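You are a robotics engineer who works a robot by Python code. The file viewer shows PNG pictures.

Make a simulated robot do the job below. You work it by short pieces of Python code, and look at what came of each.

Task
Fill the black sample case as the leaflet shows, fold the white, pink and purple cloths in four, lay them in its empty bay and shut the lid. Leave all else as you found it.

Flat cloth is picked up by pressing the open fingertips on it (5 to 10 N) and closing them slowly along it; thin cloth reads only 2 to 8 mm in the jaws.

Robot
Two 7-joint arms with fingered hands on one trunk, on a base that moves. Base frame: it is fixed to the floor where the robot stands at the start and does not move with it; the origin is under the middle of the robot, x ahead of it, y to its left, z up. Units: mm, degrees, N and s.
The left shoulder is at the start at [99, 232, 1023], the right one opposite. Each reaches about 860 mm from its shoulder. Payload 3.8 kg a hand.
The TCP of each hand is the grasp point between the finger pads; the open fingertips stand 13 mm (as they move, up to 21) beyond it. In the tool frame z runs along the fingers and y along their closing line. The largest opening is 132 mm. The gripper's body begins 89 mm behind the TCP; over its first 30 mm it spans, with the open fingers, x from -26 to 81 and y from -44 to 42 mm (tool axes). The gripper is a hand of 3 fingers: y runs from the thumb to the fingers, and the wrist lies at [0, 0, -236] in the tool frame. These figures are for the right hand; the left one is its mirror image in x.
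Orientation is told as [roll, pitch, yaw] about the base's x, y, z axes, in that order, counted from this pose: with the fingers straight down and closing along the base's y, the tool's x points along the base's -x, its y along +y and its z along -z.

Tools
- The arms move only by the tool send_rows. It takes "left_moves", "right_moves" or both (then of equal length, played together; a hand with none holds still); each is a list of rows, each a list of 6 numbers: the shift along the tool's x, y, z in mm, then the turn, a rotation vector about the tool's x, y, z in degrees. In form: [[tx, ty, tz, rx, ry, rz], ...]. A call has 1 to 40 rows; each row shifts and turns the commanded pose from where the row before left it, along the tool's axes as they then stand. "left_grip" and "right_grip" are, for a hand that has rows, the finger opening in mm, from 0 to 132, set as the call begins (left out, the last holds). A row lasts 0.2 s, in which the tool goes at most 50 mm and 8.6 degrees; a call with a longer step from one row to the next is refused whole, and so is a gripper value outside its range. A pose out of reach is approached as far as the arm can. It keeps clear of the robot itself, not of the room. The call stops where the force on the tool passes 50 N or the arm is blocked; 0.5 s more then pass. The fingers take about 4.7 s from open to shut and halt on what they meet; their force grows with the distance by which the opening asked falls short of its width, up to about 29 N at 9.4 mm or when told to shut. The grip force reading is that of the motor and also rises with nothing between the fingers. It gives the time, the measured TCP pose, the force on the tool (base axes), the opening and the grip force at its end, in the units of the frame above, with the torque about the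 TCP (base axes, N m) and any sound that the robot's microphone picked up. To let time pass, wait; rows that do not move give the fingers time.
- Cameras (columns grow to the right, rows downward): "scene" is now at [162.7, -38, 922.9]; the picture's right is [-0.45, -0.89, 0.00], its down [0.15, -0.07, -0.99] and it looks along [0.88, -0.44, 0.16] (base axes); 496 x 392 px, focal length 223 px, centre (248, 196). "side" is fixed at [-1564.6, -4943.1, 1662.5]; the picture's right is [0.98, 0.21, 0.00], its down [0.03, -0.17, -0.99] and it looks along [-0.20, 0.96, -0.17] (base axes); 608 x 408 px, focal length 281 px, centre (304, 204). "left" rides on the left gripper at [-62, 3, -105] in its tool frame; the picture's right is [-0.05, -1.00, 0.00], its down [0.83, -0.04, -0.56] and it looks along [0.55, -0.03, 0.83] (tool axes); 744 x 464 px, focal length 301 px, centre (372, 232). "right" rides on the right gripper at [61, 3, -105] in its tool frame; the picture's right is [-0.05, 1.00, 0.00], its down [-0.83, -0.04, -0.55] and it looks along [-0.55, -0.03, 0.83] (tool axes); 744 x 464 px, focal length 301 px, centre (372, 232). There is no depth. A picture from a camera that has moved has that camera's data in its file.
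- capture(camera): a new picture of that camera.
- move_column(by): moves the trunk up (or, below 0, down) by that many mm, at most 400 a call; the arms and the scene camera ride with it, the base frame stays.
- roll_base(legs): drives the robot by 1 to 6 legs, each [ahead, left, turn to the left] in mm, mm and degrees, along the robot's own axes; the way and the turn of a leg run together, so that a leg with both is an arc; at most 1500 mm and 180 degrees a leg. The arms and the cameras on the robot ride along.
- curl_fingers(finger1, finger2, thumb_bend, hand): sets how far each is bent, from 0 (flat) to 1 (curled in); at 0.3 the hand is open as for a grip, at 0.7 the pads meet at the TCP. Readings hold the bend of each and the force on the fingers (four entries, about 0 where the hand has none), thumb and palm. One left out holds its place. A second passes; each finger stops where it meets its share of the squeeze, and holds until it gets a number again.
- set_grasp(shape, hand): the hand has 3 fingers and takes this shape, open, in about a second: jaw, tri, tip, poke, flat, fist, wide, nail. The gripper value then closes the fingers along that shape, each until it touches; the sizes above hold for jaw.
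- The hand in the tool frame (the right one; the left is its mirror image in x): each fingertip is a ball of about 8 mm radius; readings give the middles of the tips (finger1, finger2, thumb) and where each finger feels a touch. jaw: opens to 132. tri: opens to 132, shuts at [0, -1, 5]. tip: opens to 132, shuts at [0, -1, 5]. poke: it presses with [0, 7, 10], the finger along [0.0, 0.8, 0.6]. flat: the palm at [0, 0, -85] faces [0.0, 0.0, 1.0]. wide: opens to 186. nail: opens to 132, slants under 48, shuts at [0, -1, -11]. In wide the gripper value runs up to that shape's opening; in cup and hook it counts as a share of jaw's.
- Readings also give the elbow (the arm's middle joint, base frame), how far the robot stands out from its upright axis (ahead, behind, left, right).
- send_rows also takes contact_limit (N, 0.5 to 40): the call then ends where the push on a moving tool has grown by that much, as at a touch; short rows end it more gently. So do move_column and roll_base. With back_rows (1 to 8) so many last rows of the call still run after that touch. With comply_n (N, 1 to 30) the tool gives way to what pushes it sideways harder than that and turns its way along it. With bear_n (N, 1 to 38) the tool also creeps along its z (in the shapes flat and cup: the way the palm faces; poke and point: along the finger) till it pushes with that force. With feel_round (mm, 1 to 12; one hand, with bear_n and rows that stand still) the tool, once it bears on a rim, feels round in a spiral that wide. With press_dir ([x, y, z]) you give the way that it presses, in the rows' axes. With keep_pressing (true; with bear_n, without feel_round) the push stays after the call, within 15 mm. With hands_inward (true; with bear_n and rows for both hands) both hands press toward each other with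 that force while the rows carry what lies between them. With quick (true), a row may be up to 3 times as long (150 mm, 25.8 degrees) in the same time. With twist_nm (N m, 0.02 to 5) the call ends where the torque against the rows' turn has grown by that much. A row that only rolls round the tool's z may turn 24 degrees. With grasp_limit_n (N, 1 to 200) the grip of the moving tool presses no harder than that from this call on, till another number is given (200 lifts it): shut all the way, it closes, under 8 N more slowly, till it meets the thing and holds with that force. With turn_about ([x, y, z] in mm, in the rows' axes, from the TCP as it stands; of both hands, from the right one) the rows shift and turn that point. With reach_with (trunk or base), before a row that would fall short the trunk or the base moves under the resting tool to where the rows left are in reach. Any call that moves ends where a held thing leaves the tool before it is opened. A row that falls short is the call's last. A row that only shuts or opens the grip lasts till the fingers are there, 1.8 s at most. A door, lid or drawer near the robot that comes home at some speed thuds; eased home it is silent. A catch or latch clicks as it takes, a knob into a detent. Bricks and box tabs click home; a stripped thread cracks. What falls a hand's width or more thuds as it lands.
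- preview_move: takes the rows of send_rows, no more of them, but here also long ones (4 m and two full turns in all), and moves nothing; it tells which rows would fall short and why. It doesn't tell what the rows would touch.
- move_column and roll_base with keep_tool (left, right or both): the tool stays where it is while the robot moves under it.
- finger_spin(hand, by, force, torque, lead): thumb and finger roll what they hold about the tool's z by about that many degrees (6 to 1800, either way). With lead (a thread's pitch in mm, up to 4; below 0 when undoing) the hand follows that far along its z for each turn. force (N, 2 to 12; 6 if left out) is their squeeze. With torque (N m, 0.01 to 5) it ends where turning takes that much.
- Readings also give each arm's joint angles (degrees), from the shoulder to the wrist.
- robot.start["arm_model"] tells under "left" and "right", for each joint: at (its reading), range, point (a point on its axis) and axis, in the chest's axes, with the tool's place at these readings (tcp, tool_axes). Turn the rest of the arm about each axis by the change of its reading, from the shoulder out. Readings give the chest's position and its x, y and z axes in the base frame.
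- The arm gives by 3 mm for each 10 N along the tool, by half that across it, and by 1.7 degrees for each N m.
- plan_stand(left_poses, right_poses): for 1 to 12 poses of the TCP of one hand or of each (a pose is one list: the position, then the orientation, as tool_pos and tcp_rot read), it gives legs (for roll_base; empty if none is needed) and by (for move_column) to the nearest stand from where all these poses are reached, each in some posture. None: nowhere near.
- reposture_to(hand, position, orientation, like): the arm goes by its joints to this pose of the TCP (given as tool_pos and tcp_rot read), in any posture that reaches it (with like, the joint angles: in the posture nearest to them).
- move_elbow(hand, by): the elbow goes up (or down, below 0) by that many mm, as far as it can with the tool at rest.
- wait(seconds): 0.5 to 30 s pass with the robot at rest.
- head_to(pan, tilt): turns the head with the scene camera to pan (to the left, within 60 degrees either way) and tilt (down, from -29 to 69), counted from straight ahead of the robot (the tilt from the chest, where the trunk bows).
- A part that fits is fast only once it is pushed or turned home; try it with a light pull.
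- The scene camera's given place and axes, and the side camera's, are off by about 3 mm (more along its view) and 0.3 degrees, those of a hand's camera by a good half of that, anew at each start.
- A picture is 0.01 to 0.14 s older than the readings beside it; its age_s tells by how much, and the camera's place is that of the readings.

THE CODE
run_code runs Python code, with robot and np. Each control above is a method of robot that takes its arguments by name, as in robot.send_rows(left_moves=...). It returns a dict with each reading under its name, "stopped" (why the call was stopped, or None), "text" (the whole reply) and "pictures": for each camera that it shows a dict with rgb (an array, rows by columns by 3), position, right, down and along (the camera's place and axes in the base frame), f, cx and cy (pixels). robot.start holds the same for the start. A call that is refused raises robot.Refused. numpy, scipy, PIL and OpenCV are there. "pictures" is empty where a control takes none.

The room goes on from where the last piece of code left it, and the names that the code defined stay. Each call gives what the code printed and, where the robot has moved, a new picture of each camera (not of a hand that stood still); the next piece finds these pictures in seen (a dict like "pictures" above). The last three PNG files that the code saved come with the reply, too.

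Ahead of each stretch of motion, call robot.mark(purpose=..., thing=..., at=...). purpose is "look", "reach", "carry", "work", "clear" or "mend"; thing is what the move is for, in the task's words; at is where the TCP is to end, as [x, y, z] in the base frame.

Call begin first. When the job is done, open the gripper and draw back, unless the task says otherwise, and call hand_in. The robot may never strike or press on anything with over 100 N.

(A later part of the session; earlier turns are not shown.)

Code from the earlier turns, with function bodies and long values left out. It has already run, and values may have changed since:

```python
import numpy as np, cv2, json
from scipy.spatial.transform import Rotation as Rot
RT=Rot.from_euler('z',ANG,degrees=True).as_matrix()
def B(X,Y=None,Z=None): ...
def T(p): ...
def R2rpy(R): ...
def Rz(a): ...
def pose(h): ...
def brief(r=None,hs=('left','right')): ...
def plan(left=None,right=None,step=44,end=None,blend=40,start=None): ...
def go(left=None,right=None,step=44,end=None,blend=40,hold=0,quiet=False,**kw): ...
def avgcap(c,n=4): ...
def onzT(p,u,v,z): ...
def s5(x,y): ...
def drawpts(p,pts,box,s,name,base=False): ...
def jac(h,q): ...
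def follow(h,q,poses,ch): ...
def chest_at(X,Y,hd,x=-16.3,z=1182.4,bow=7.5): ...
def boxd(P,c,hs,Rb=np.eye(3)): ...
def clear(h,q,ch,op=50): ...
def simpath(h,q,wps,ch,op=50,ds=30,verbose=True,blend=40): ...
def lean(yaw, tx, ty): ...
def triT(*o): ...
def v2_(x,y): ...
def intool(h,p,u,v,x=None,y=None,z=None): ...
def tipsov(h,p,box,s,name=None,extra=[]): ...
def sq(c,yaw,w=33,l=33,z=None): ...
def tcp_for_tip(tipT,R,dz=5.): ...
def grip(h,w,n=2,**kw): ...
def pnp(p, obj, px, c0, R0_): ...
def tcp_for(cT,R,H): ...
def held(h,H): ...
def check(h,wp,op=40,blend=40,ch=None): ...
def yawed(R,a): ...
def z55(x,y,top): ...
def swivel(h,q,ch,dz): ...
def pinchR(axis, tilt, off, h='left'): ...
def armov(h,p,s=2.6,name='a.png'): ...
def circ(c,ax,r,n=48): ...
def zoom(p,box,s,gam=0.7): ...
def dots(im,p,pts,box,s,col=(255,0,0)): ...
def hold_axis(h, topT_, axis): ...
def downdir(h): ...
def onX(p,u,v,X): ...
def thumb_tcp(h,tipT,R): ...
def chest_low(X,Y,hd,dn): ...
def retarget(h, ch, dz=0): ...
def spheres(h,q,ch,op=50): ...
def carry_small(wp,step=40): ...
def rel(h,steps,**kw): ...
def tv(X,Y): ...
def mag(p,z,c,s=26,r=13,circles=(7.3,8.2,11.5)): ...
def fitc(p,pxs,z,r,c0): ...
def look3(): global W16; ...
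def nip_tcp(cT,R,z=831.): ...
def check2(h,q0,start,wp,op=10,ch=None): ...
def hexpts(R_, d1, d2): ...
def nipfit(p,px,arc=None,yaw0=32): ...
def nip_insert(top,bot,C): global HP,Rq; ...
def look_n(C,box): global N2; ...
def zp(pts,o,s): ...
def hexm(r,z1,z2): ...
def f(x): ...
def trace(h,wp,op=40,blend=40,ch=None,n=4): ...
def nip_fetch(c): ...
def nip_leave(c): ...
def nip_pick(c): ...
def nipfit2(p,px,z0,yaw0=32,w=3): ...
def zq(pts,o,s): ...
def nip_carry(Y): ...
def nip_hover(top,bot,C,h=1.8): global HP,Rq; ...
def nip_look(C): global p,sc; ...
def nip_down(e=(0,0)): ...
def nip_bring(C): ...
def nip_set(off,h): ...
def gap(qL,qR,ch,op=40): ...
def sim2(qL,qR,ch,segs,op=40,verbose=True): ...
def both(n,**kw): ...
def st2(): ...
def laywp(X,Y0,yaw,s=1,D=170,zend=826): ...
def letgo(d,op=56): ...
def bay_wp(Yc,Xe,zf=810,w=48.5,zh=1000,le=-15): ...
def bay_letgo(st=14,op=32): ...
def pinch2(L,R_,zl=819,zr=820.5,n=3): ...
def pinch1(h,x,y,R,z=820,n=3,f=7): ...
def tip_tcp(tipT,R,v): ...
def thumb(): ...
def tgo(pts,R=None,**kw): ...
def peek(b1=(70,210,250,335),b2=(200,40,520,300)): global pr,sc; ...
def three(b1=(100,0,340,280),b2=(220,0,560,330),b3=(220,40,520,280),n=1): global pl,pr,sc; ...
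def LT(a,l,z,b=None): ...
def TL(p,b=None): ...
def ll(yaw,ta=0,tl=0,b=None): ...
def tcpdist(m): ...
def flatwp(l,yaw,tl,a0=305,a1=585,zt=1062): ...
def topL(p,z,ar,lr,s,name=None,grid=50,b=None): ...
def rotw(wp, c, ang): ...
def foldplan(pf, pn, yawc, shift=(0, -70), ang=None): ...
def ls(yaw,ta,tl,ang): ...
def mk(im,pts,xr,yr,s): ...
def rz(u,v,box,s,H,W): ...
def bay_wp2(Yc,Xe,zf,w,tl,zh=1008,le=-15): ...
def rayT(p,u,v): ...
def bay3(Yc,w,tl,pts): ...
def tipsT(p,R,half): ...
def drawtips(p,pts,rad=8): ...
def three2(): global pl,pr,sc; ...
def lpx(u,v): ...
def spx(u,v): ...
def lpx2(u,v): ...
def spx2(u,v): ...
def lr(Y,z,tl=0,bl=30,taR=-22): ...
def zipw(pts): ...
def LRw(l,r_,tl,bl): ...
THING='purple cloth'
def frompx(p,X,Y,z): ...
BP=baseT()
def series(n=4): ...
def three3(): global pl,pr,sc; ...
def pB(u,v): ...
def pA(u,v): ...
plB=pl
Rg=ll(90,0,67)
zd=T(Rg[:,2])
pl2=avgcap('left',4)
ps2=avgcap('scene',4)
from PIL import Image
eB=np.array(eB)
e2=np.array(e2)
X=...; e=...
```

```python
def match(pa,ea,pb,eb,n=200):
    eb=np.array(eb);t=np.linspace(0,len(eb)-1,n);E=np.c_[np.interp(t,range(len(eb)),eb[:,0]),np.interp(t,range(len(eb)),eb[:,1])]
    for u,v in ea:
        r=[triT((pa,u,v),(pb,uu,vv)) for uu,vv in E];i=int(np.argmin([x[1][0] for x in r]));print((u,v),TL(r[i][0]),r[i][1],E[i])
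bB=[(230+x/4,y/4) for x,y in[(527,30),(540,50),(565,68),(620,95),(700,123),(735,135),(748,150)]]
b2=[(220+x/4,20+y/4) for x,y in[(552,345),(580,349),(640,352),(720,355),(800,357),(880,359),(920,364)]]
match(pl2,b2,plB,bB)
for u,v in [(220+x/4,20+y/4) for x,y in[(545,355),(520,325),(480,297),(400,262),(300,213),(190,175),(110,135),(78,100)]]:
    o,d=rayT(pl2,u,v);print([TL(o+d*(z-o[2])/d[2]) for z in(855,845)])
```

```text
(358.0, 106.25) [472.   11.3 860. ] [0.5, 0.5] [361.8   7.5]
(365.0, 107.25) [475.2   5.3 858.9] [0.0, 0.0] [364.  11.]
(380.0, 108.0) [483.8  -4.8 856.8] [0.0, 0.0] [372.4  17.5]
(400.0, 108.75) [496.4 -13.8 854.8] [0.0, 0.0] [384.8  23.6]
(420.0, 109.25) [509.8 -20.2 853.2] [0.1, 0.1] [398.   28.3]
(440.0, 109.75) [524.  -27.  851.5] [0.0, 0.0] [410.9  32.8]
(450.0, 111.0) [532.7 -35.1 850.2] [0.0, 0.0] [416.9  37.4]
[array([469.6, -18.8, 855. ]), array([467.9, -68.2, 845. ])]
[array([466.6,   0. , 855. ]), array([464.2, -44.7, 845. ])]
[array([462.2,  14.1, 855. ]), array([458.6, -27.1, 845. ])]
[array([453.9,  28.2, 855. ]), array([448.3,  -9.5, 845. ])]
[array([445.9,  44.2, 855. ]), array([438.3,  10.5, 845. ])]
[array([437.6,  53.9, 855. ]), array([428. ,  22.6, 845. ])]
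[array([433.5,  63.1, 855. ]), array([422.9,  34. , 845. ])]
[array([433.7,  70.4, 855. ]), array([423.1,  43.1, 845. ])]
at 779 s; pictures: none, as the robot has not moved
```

```python
pg=LT(485,-3,882)
robot.mark(purpose="reach",thing=THING,at=list(B(pg)))
r=go(left=[(LT(480.5,12,886),Rg,8),(pg,Rg)],step=9,hold=1)
print(TL(T(pose('left')[0])));st2()
pl3=avgcap('left',3)
Image.fromarray(zoom(pl3,(220,40,520,340),3.4,0.6)).save('a.png')
```

```text
t 781.9 stopped None [("left joints allow a turn about the tool's z of", [190.0, -230.0]), ('stops so far', 1)]
left T [ 705.4 -642.3  881.9] rpyT [ 0.4 67.1 80.4] F [-0.1  0.3 -0.4] open 30.7 gf 0.1 ff [0.0, 0.0, 0.0, 0.0, 0.0, 0.0] q [55.4, 43.3, -60.9, 80.0, -45.9, 44.4, 7.4] elb [ 554.8 -206.1 1044.8]
[484.2  -2.4 881.9]
left [ 705.4 -642.3  881.9] F [-0.1  0.3 -0.4] open 30.7 gf 0.1 ff [0.0, 0.0, 0.0, 0.0, 0.0, 0.0]
right [ 683.4 -670.9 1186.3] F [ 0.  -1.4 -1.3] open 0.0 gf 29.2 ff [0.1, 0.0, 0.1, 0.0, 0.0, 0.0]
at 782 s; pictures: scene, left, side, a.png
```

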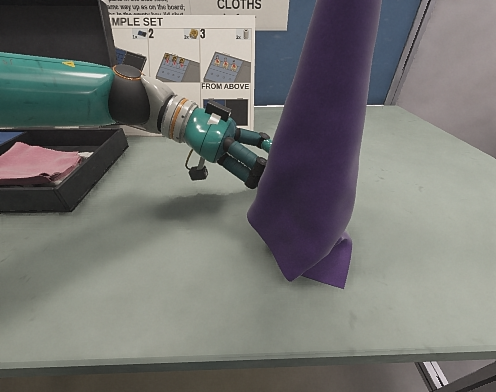

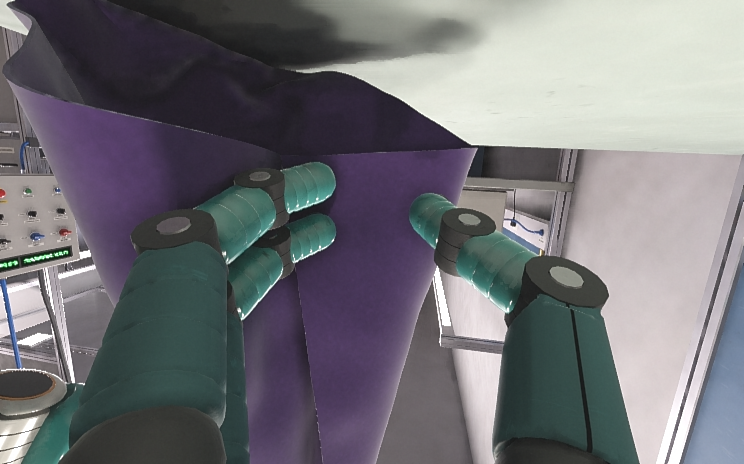

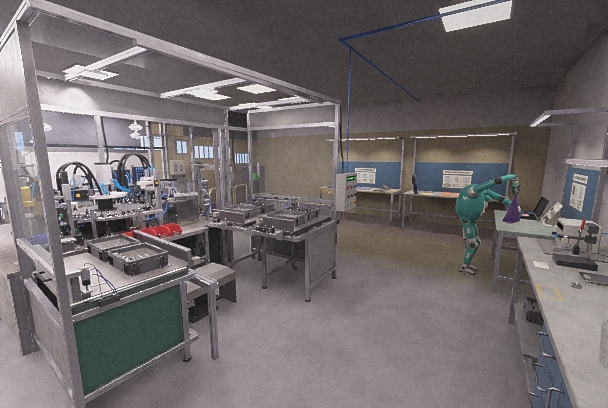

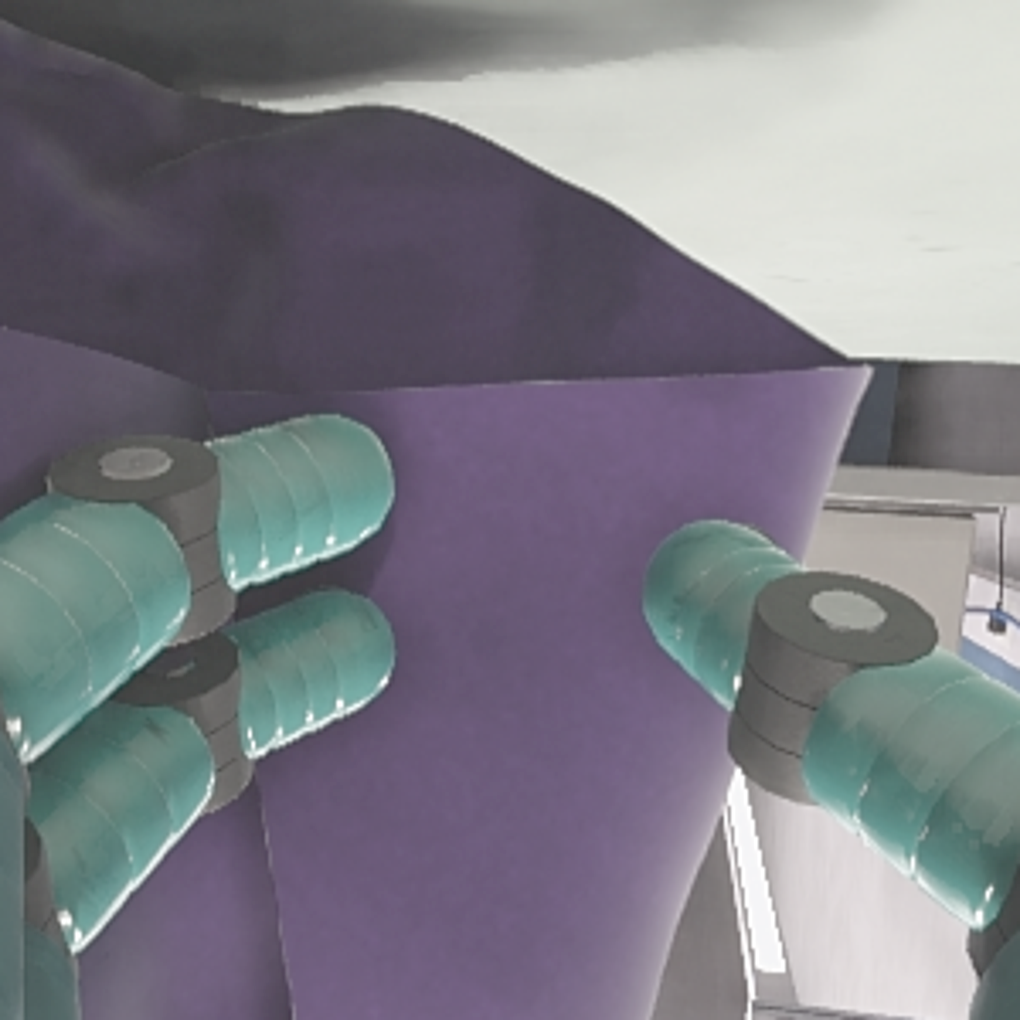

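```python
pr3=avgcap('right',3)
Image.fromarray(zoom(pr3,(0,0,744,464),1.6,0.6)).save('a.png')
Image.fromarray(zoom(pl3,(0,0,560,464),2,0.5)).save('b.png')
print(TL(T(pr3['position'])),TL(T(pl3['position'])))
pR=T(pose('right')[0])
for u,v in[(280,155),(297,265),(320,460),(475,149),(5,70),(28,5),(335,72)]:
    o,d=rayT(pl3,u,v);print((u,v),[TL(o+d*s) for s in(130,150,170,190)])
```

```text
[ 487.5  -91.  1292.3] [480.2 118.1 865.6]
(280, 155) [array([445.8,  -7.1, 859.6]), array([440.5, -26.4, 858.7]), array([435.2, -45.7, 857.8]), array([429.9, -64.9, 856.8])]
(297, 265) [array([453.6,  -3.2, 904. ]), array([449.5, -21.9, 910. ]), array([445.4, -40.5, 915.9]), array([441.3, -59.2, 921.8])]
(320, 460) [array([469.2,  31.5, 962. ]), array([467.5,  18.2, 976.8]), array([465.8,   4.9, 991.6]), array([ 464.1,   -8.4, 1006.4])]
(475, 149) [array([523.2,  -4. , 853.6]), array([529.9, -22.8, 851.7]), array([536.5, -41.6, 849.8]), array([543.1, -60.4, 848. ])]
(5, 70) [array([385.8,  31.5, 843.6]), array([371.3,  18.1, 840.2]), array([356.8,   4.8, 836.9]), array([342.3,  -8.5, 833.5])]
(28, 5) [array([392.6,  30. , 827.5]), array([379.1,  16.4, 821.6]), array([365.6,   2.9, 815.7]), array([352.1, -10.7, 809.9])]
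(335, 72) [array([467.1,  -5.7, 828. ]), array([465.1, -24.7, 822.2]), array([463.1, -43.7, 816.4]), array([461.1, -62.8, 810.7])]
at 782 s; pictures: a.png, b.png
```

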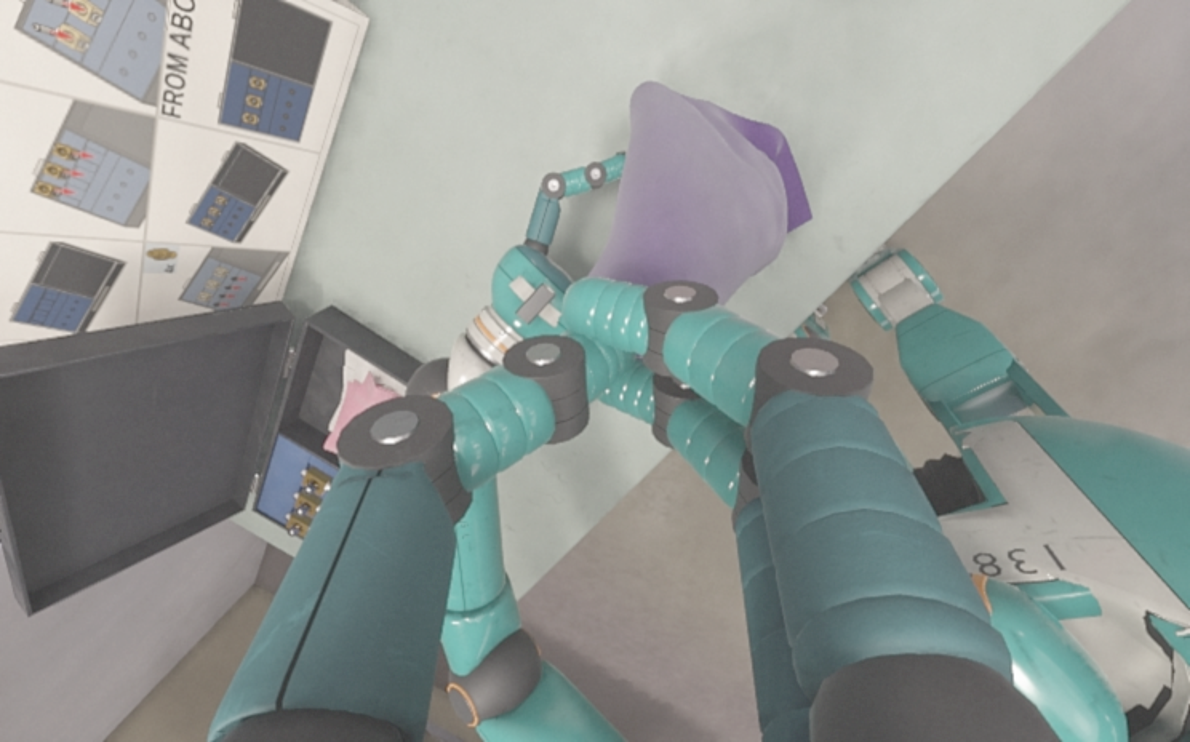

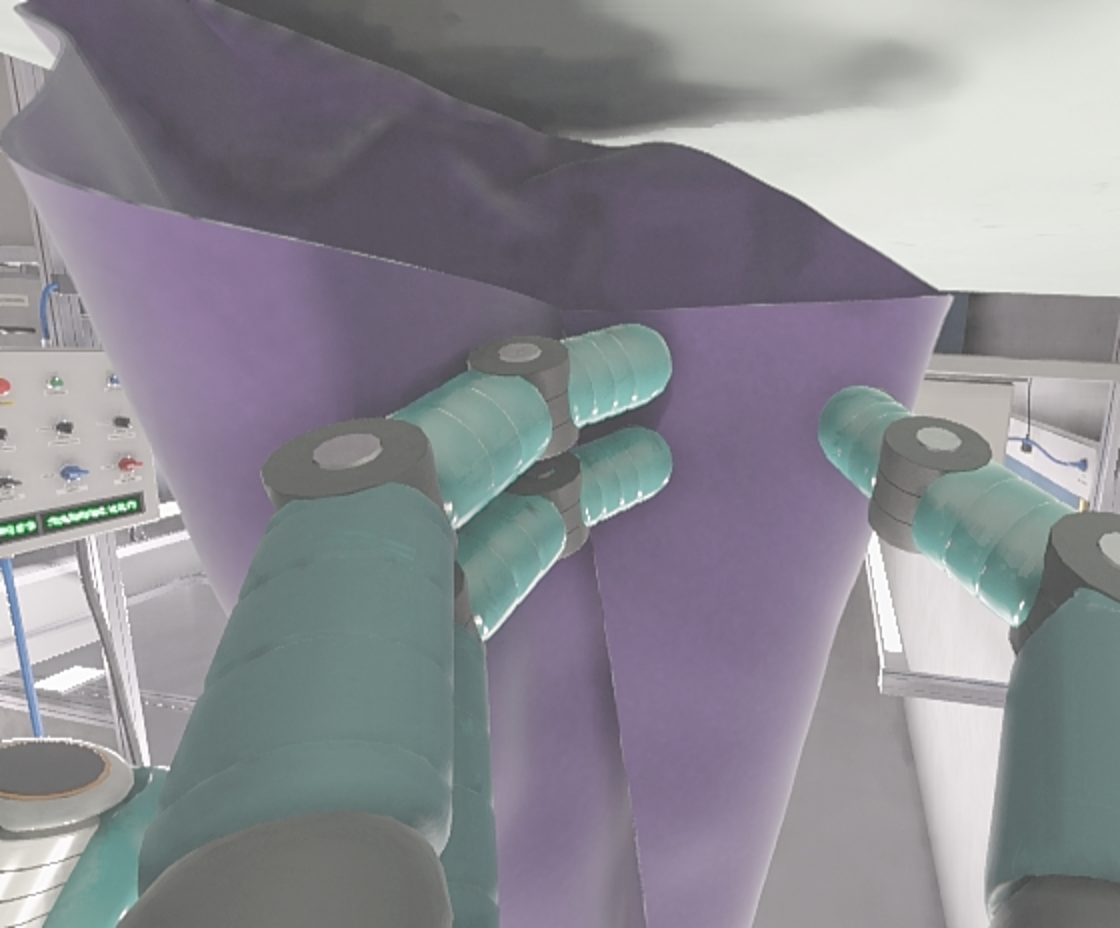

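```python
def Ry_(dy): return RT@Rz(dy)@RT.T@Rg
def byF(a,l,z,dy,half=23):
    R=Ry_(dy);return LT(a,l,z)-T(R@np.array([0,half,5.])),R
W=[byF(452,8,880,14)+(10,),byF(428,0,880,32)+(10,),byF(420,-26,880,40)]
print([TL(w[0]) for w in W])
robot.mark(purpose="mend",thing=THING,at=list(B(W[-1][0])))
r=go(left=W,step=9,hold=2)
print(TL(T(pose('left')[0])));st2()
pl4=avgcap('left',3)
Image.fromarray(zoom(pl4,(160,20,560,380),2.8,0.5)).save('a.png')
```

```text
[array([473.2,  18. , 882. ]), array([445.1,  16.1, 882. ]), array([434.7,  -7.7, 882. ])]
t 788.2 stopped None [('left_mean force', [0.14, -0.07, -0.06]), ('right_mean force', [-0.51, -1.02, -1.42]), ("left joints allow a turn about the tool's z of", [230.0, -300.0]), ('stops so far', 1)]
left T [ 655.4 -639.1  881.9] rpyT [ -0.2  67.  119.6] F [ 0.3  0.1 -0.2] open 30.7 gf 0.0 ff [0.1, 0.0, 0.0, 0.0, 0.0, 0.0] q [77.1, 50.6, -107.0, 120.6, -30.4, -41.1, 21.8] elb [ 589.1 -205.7 1142.1]
[434.4  -8.  881.9]
left [ 655.4 -639.1  881.9] F [ 0.3  0.1 -0.2] open 30.7 gf 0.0 ff [0.1, 0.0, 0.0, 0.0, 0.0, 0.0]
right [ 683.4 -671.  1186.2] F [-0.  -1.1 -1.3] open 0.0 gf 28.5 ff [0.1, 0.1, 0.0, 0.1, 0.0, 0.0]
at 789 s; pictures: scene, left, side, a.png
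```

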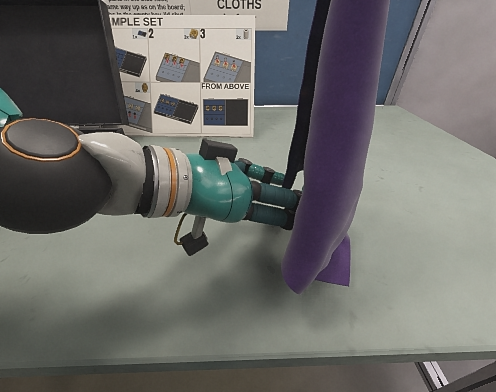

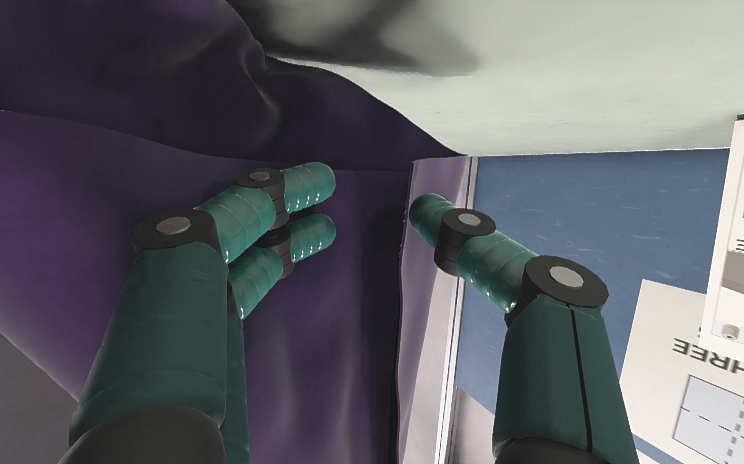

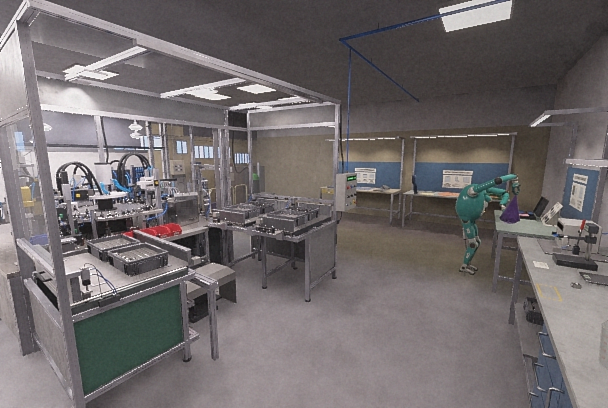

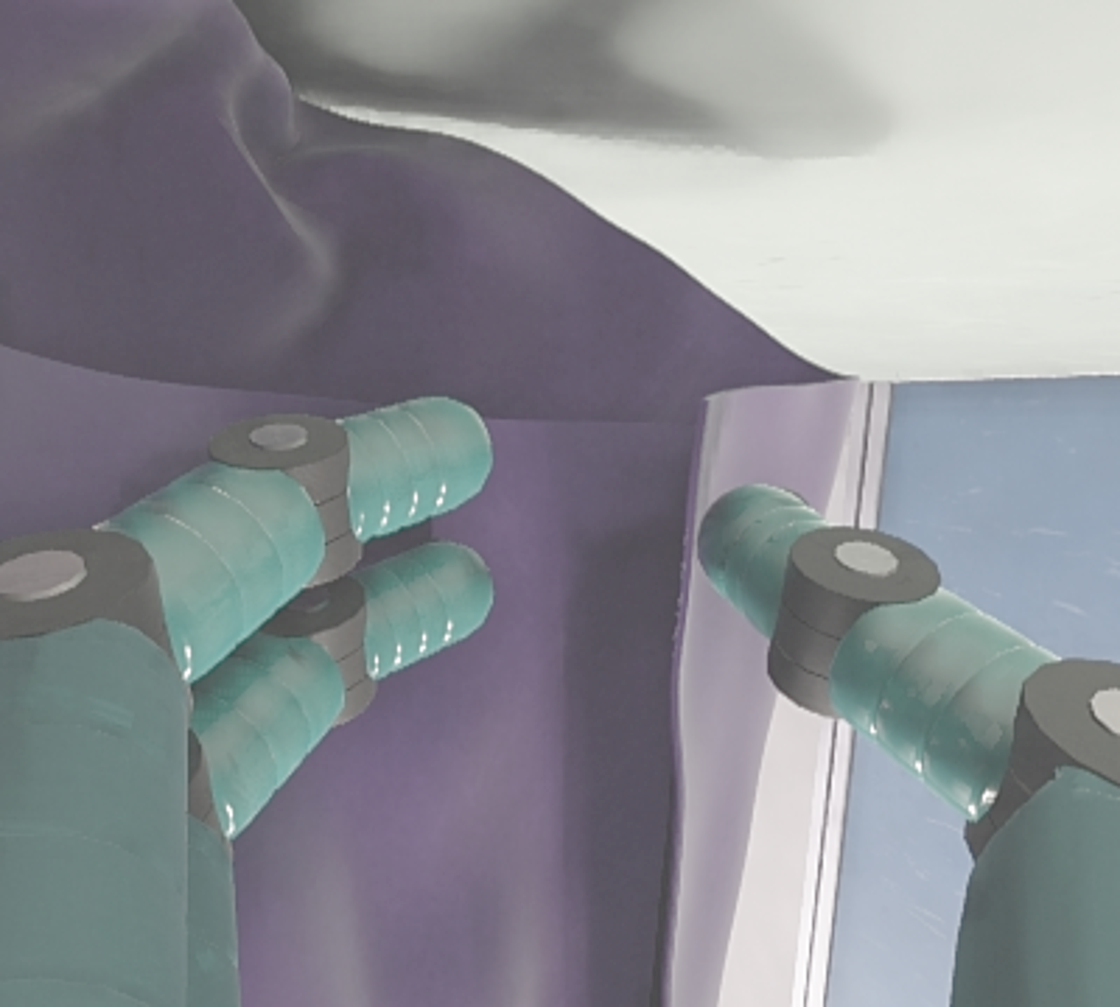

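```python
ps4=avgcap('scene',4)
Image.fromarray(zoom(ps4,(220,60,380,260),5,0.5)).save('a.png')
pl4b=avgcap('left',3)
Image.fromarray(zoom(pl4b,(330,120,510,464),3,0.5)).save('b.png')
print(TL(T(pl4b['position'])),[TL(x) for x in tipsT(T(pose('left')[0]),pose('left')[1],23)])
o,d=rayT(pl4b,412,163);print([TL(o+d*s) for s in(130,140,150,160,170)])
```

```text
[354.   82.2 865.8] [array([422.7, -29.9, 891. ]), array([416.7, -22.7, 868.9]), array([455. ,   3.2, 880. ])]
[array([451. ,  -4.2, 860.1]), array([458.5, -10.8, 859.6]), array([465.9, -17.5, 859.2]), array([473.4, -24.1, 858.8]), array([480.8, -30.8, 858.3])]
at 789 s; pictures: a.png, b.png
```

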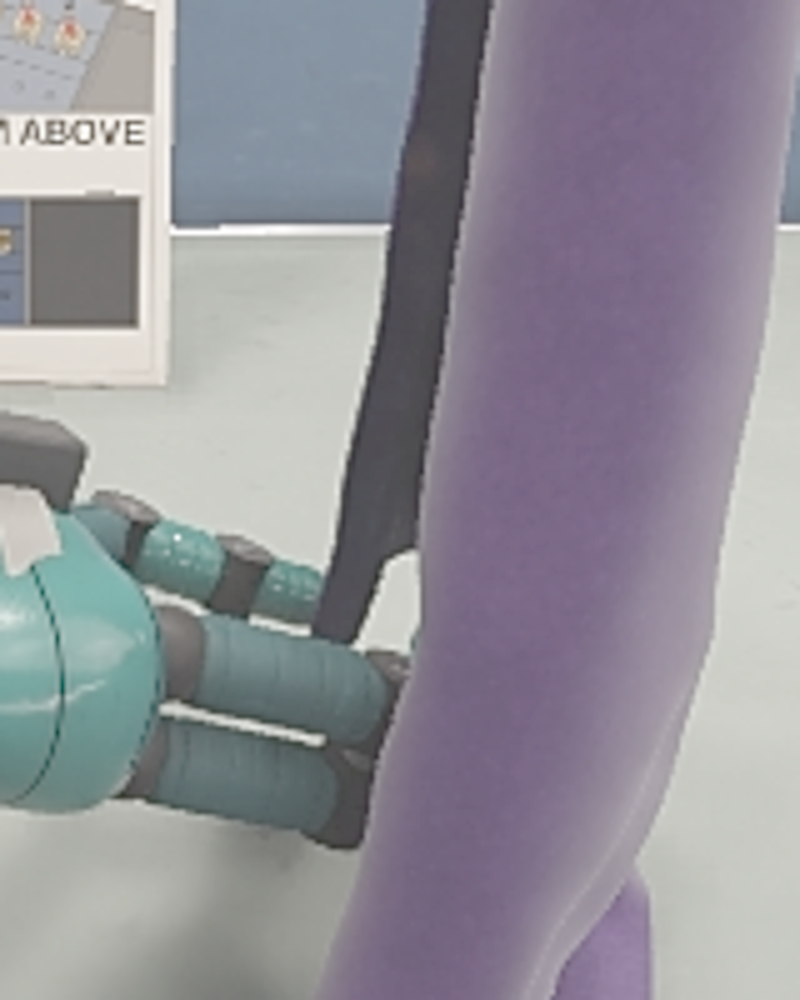

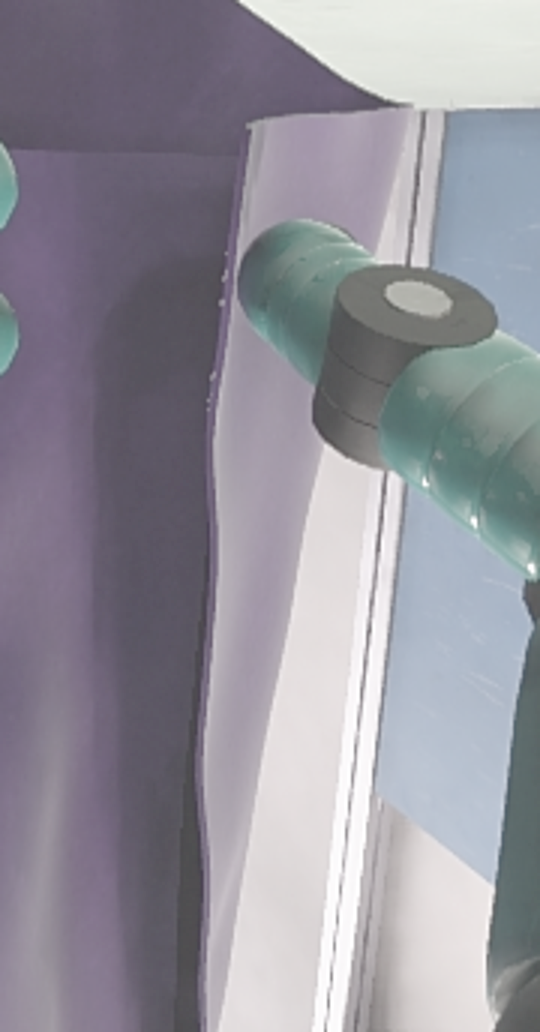

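```python
eS=[(220+x/5,60+y/5) for x,y in[(312,635),(325,570),(345,470),(375,350),(392,230),(420,60)]]
eL=[(330+x/3,120+y/3) for x,y in[(247,126),(240,200),(228,280),(215,400),(212,520),(205,680),(200,780)]]
match(ps4,eS,pl4b,eL)
p0=T(pose('left')[0]);R0=pose('left')[1]
ex,ey,ez=[T(R0[:,i]) for i in range(3)]
hz=np.array([ez[0],ez[1],0]);hz/=np.linalg.norm(hz)
print(TL(p0+hz*17-ey*21))
```

```text
(282.4, 187.0) [445.   -0.3 882.3] [0.0, 0.0] [405.5 217.8]
(285.0, 174.0) [446.   -1.8 902.4] [0.1, 0.1] [401.4 263.6]
(289.0, 154.0) [449.7  -4.  929.4] [0.1, 0.1] [399.6 318. ]
(295.0, 130.0) [454.5  -7.7 958.4] [0.1, 0.1] [397.3 366.9]
(298.4, 106.0) [466.5 -13.1 979.1] [5.2, 5.2] [396.7 380. ]
(304.0, 72.0) [ 487.7  -23.5 1004.7] [14.7, 14.7] [396.7 380. ]
[461.4  -7.6 881.9]
at 789 s; pictures: none, as the robot has not moved
```

```python
Rh=Ry_(40)
robot.mark(purpose="reach",thing=THING,at=list(B(LT(458,-7,881))))
r=go(left=[(LT(447,-3,881.5),Rh,5),(LT(458,-7,881),Rh)],step=7,hold=1)
print(TL(T(pose('left')[0])))
pl5=avgcap('left',3)
Image.fromarray(zoom(pl5,(220,80,520,380),3.4,0.5)).save('a.png')
ps5=avgcap('scene',4)
Image.fromarray(zoom(ps5,(220,60,380,260),5,0.5)).save('b.png')
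```

```text
t 809.3 stopped None [("left joints allow a turn about the tool's z of", [190.0, -190.0]), ('stops so far', 1)]
left T [ 657.9 -657.6  869. ] rpyT [-73.1  17.9 -36. ] F [-0.3  1.1 -0.7] open 30.7 gf 0.2 ff [0.0, 0.0, 0.0, 0.0, 0.1, 0.0] q [124.8, 11.6, -134.8, 83.1, -34.7, 38.9, -3.3] elb [ 558.1 -476.4 1320.9]
[440.2 -25.8 869. ]
at 810 s; pictures: scene, left, side, a.png, b.png
```

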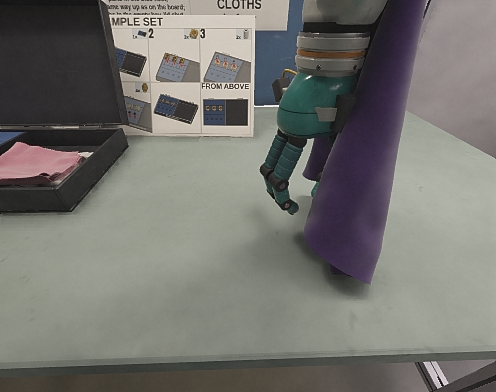

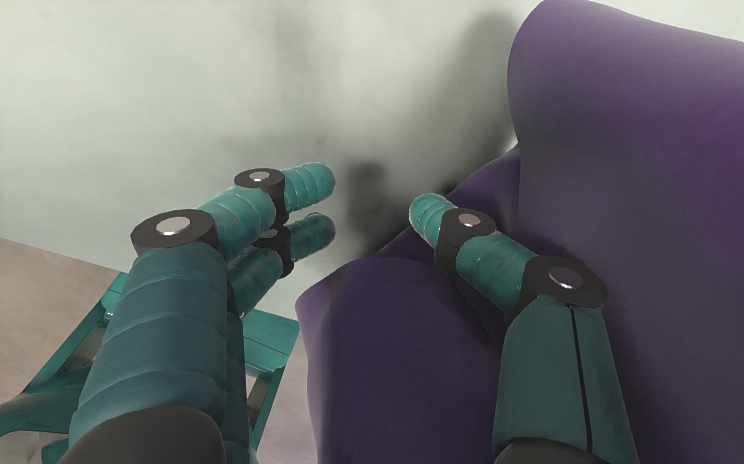

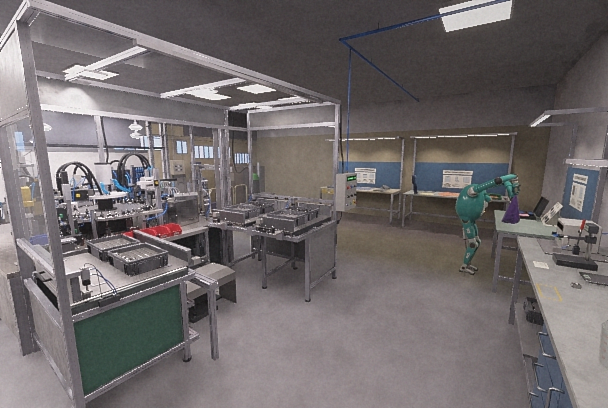

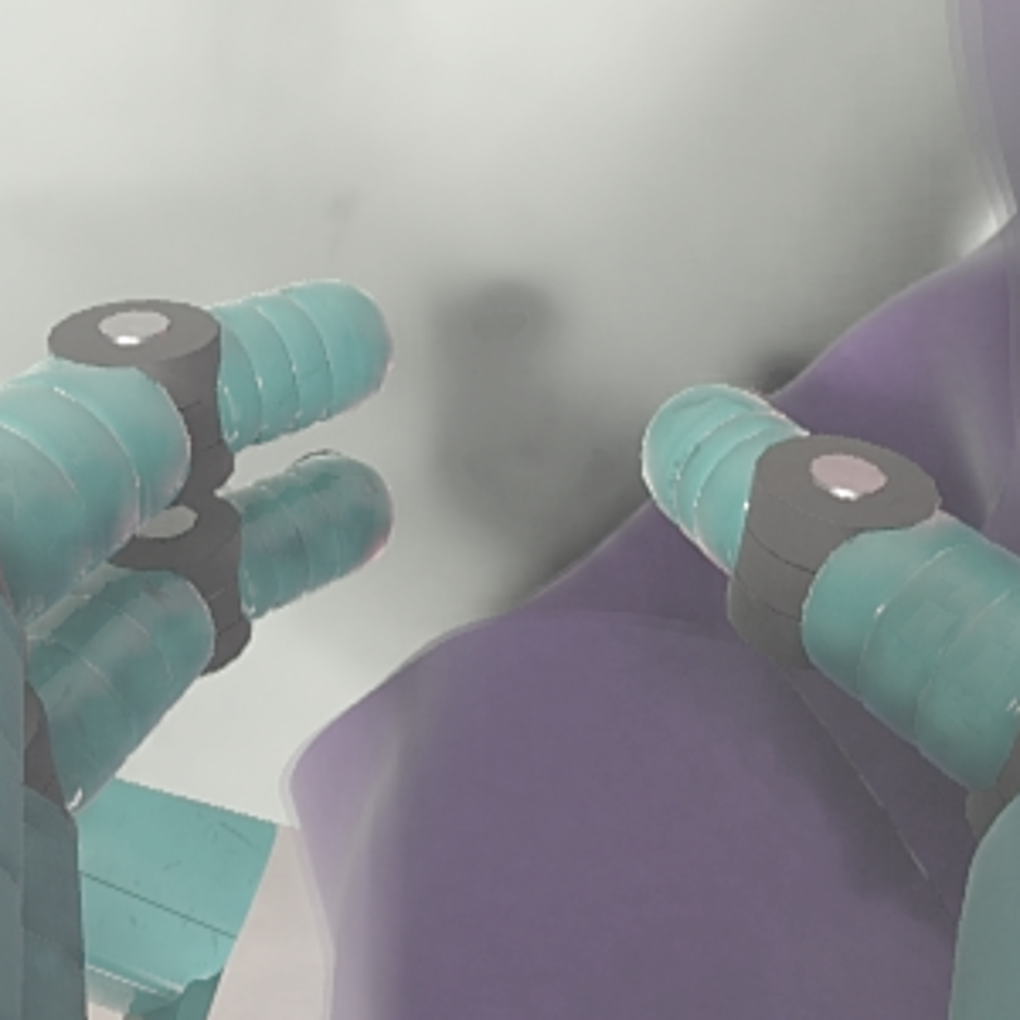

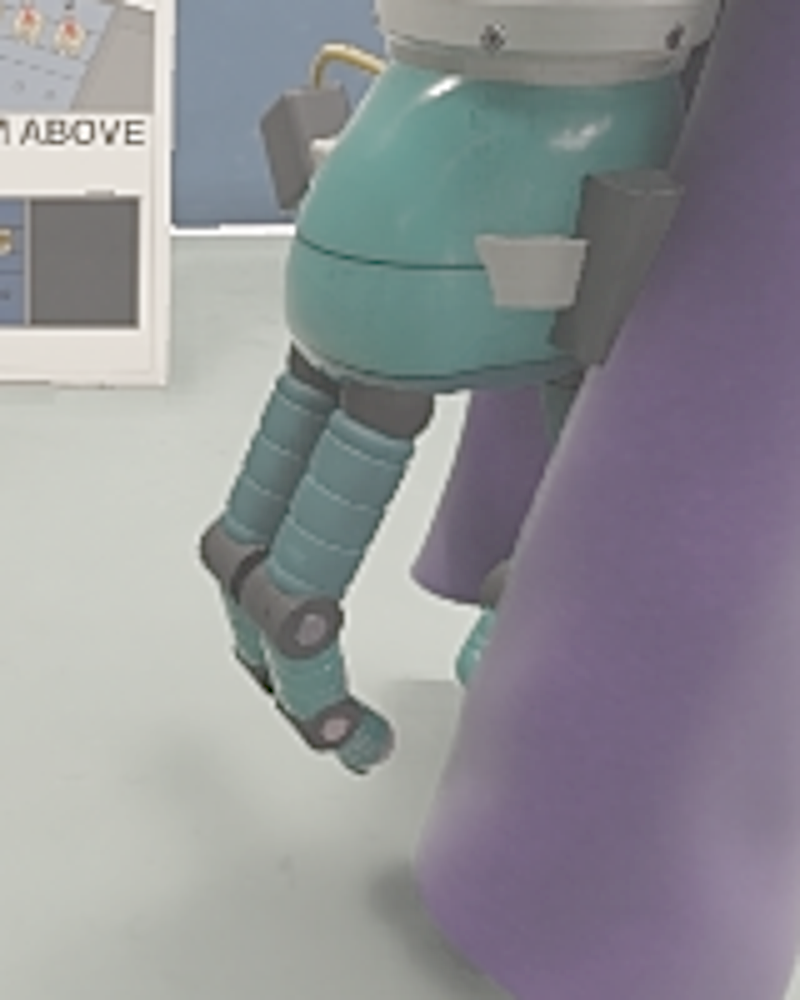

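```python
R0=np.diag([-1.,1.,-1.])
import types
G=globals()
used=set()
def names(c):
    s=set(c.co_names)
    for k in c.co_consts:
        if isinstance(k,types.CodeType): s|=names(k)
    return s
for k,v in list(G.items()):
    if isinstance(v,types.FunctionType) and v.__globals__ is G: used|=names(v.__code__)
data=sorted(n for n in used if n in G and not isinstance(G[n],(types.FunctionType,types.ModuleType,type)))
print(data)
brief()
print(TL(T(pose('left')[0])),R2rpy(RT.T@Rg))
pl6=avgcap('left',3);pr6=avgcap('right',3);ps6=avgcap('scene',3)
Image.fromarray(zoom(pl6,(0,0,744,464),1.6,0.5)).save('a.png')
Image.fromarray(zoom(pr6,(0,0,744,464),1.6,0.6)).save('b.png')
Image.fromarray(zoom(ps6,(200,0,496,330),3,0.5)).save('c.png')
```

```text
['AM', 'ANG', 'BP', 'C', 'C3', 'HEX', 'HP', 'N2', 'OBS', 'P2', 'R0', 'RT', 'Re', 'Rg', 'Rh', 'Rn', 'Rq', 'S', 'ST', 'THING', 'V1', 'W16', 'XL', 'XR', 'Z', 'c_', 'p', 'pl', 'pr', 'rc', 'robot', 'sc', 'seen', 'x']
left T [ 657.9 -657.6  869. ] rpyT [-0.1  0.2 21.5] F [-0.3  1.1 -0.7] open 30.7 gf 0.2 ff [0.0, 0.0, 0.0, 0.0, 0.1, 0.0] q [124.8, 11.6, -134.8, 83.1, -34.7, 38.9, -3.3] elb [ 558.1 -476.4 1320.9]
right T [ 683.4 -671.  1186.3] rpyT [-12.4   4.1 123.9] F [-0.1 -1.4 -1.4] open 0.0 gf 28.2 ff [0.1, 0.0, 0.0, 0.0, 0.0, 0.0] q [118.9, 47.8, -76.6, 89.9, -71.3, 88.6, 24.9] elb [ 463.  -925.1 1362. ]
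[440.2 -25.8 869. ] [-0.  67.  79.9]
at 811 s; pictures: a.png, b.png, c.png
```

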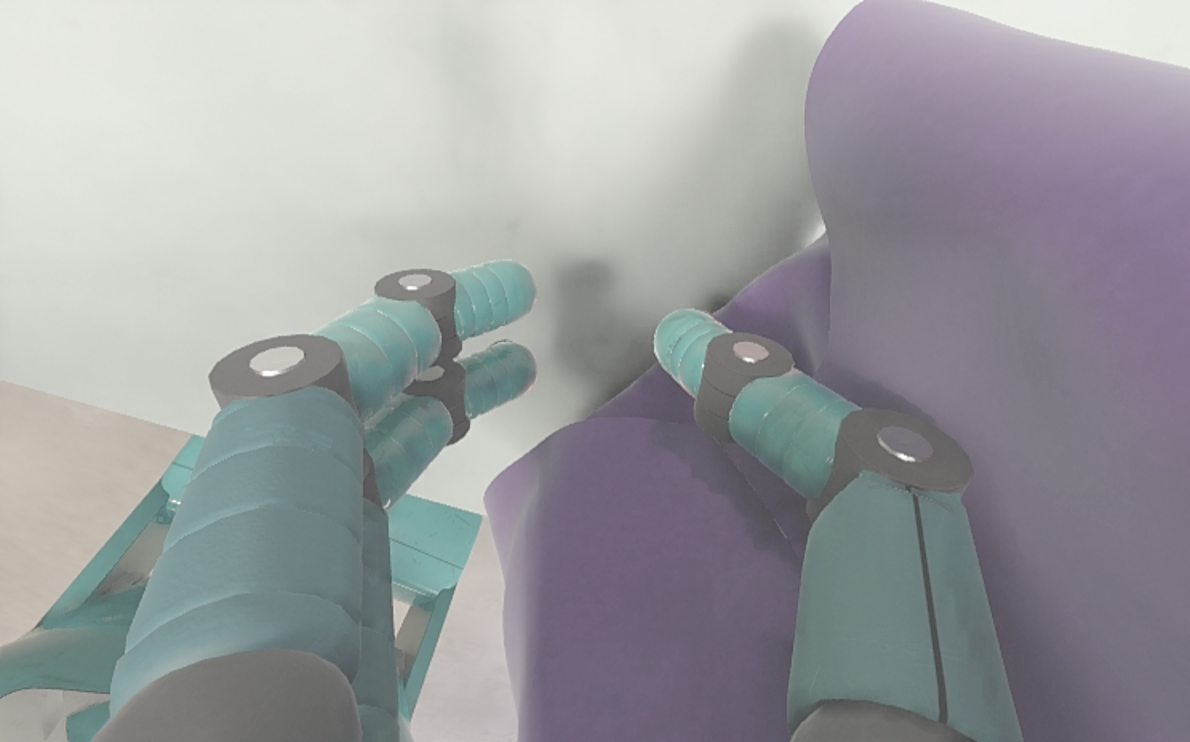

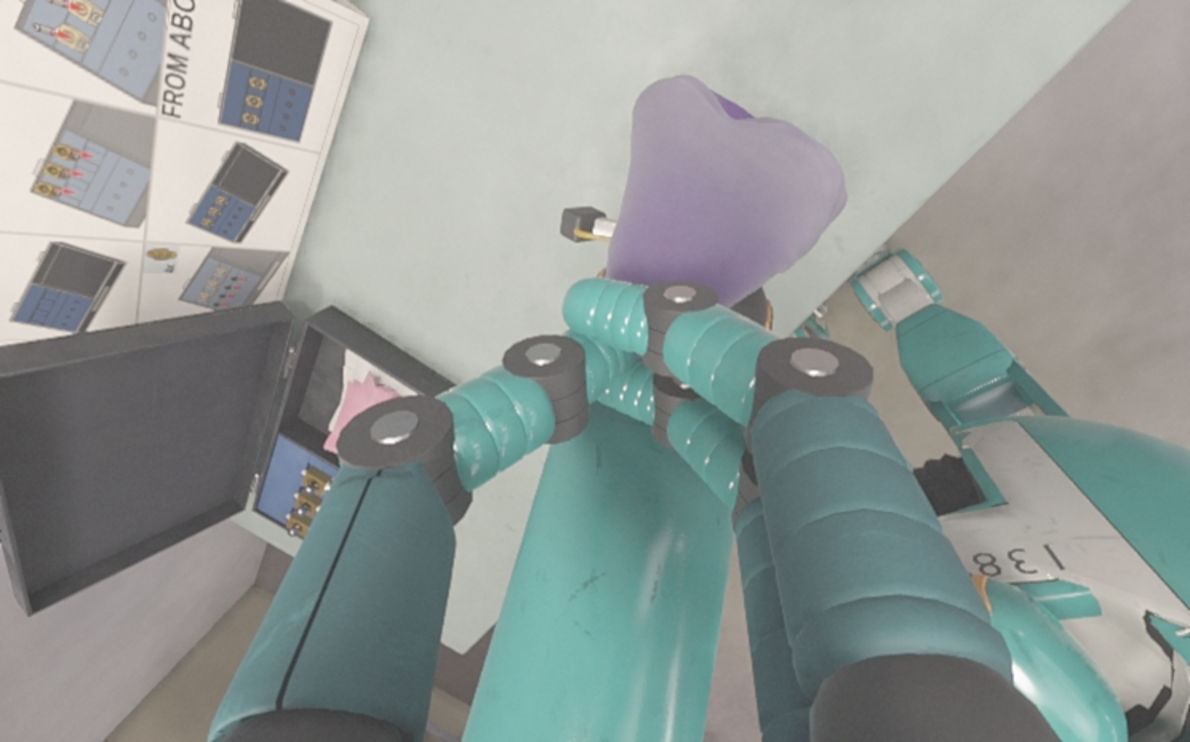

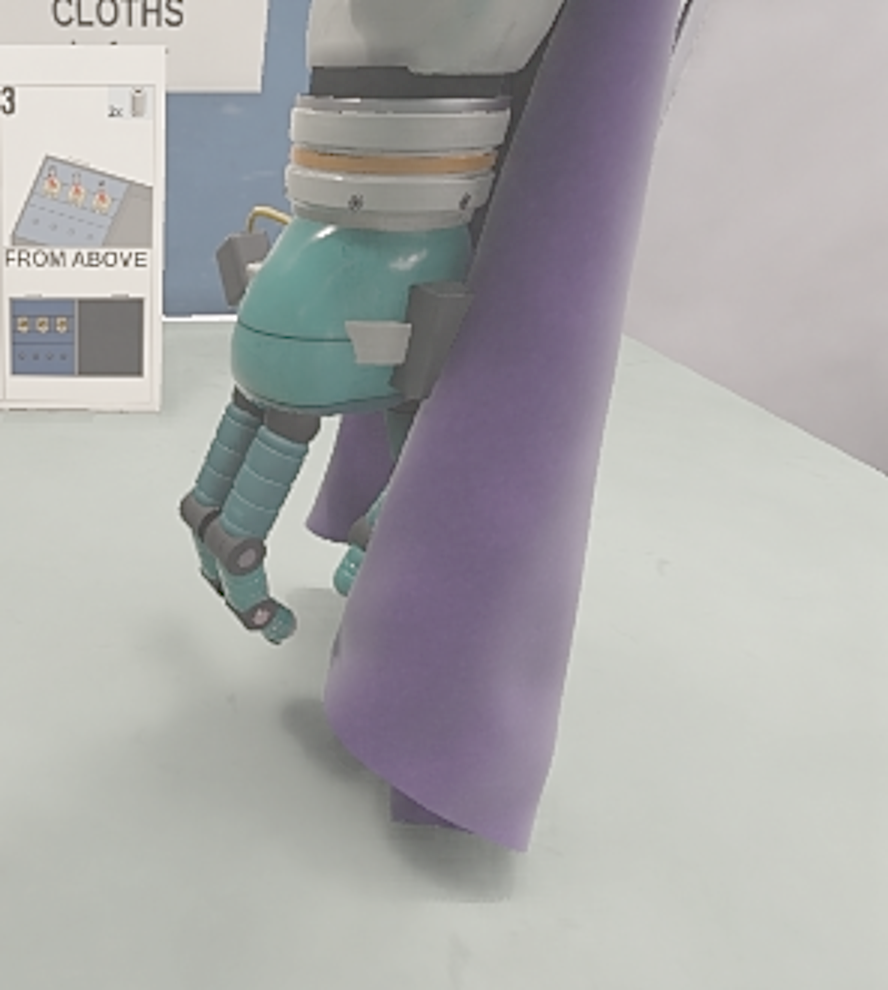

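```python
_CONST={k:np.array(G[k]).copy() for k in('R0','RT','Z')}
def okc():
    for k,v in _CONST.items(): assert np.allclose(np.array(G[k]),v),k
okc()
from scipy.spatial.transform import Slerp
def slp(Ra,Rb,t): return Slerp([0,1],Rot.from_matrix([Ra,Rb]))(t).as_matrix()
Rnow=pose('left')[1];Rt_=Ry_(25)
Wm=[(LT(438,20,874),slp(Rnow,Rt_,0.22),20),(LT(430,62,893),slp(Rnow,Rt_,0.7),20),(LT(428,62,893),Rt_)]
m_=plan(left=Wm,step=30)
print(len(m_['left_moves']),robot.preview_move(**m_)['text'][:400])
robot.mark(purpose="mend",thing=THING,at=list(B(Wm[-1][0])))
r=go(left=Wm,step=30,hold=4)
print(TL(T(pose('left')[0])));st2()
pl7=avgcap('left',3);ps7=avgcap('scene',3)
Image.fromarray(zoom(pl7,(120,0,620,464),2.2,0.5)).save('a.png')
Image.fromarray(zoom(ps7,(200,0,496,330),3,0.5)).save('b.png')
```

```text
22 every row is in reach
left fingertips at the last pose, as now bent (base frame): [[388.0, -767.0, 881.0], [387.0, -776.0, 903.0], [435.0, -776.0, 892.0]]
t 816.0 stopped None [('left_mean force', [0.23, 0.26, 0.13]), ('right_mean force', [-0.49, -1.1, -1.38]), ("left joints allow a turn about the tool's z of", [240.0, -290.0]), ('stops so far', 1)]
left T [ 661.3 -568.6  892.9] rpyT [  0.6  67.  105.2] F [-0.1  0.4  0.2] open 30.7 gf 0.0 ff [0.0, 0.1, 0.0, 0.1, 0.0, 0.0] q [54.9, 66.9, -78.9, 116.2, -13.7, -0.6, -11.6] elb [ 515.4 -103.7 1113.1]
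[427.9  62.4 892.9]
left [ 661.3 -568.6  892.9] F [-0.1  0.4  0.2] open 30.7 gf 0.0 ff [0.0, 0.1, 0.0, 0.1, 0.0, 0.0]
right [ 683.4 -670.9 1186.3] F [-0.1 -1.2 -1.5] open 0.0 gf 29.0 ff [0.0, 0.0, 0.0, 0.0, 0.0, 0.0]
at 816 s; pictures: scene, left, side, a.png, b.png
```

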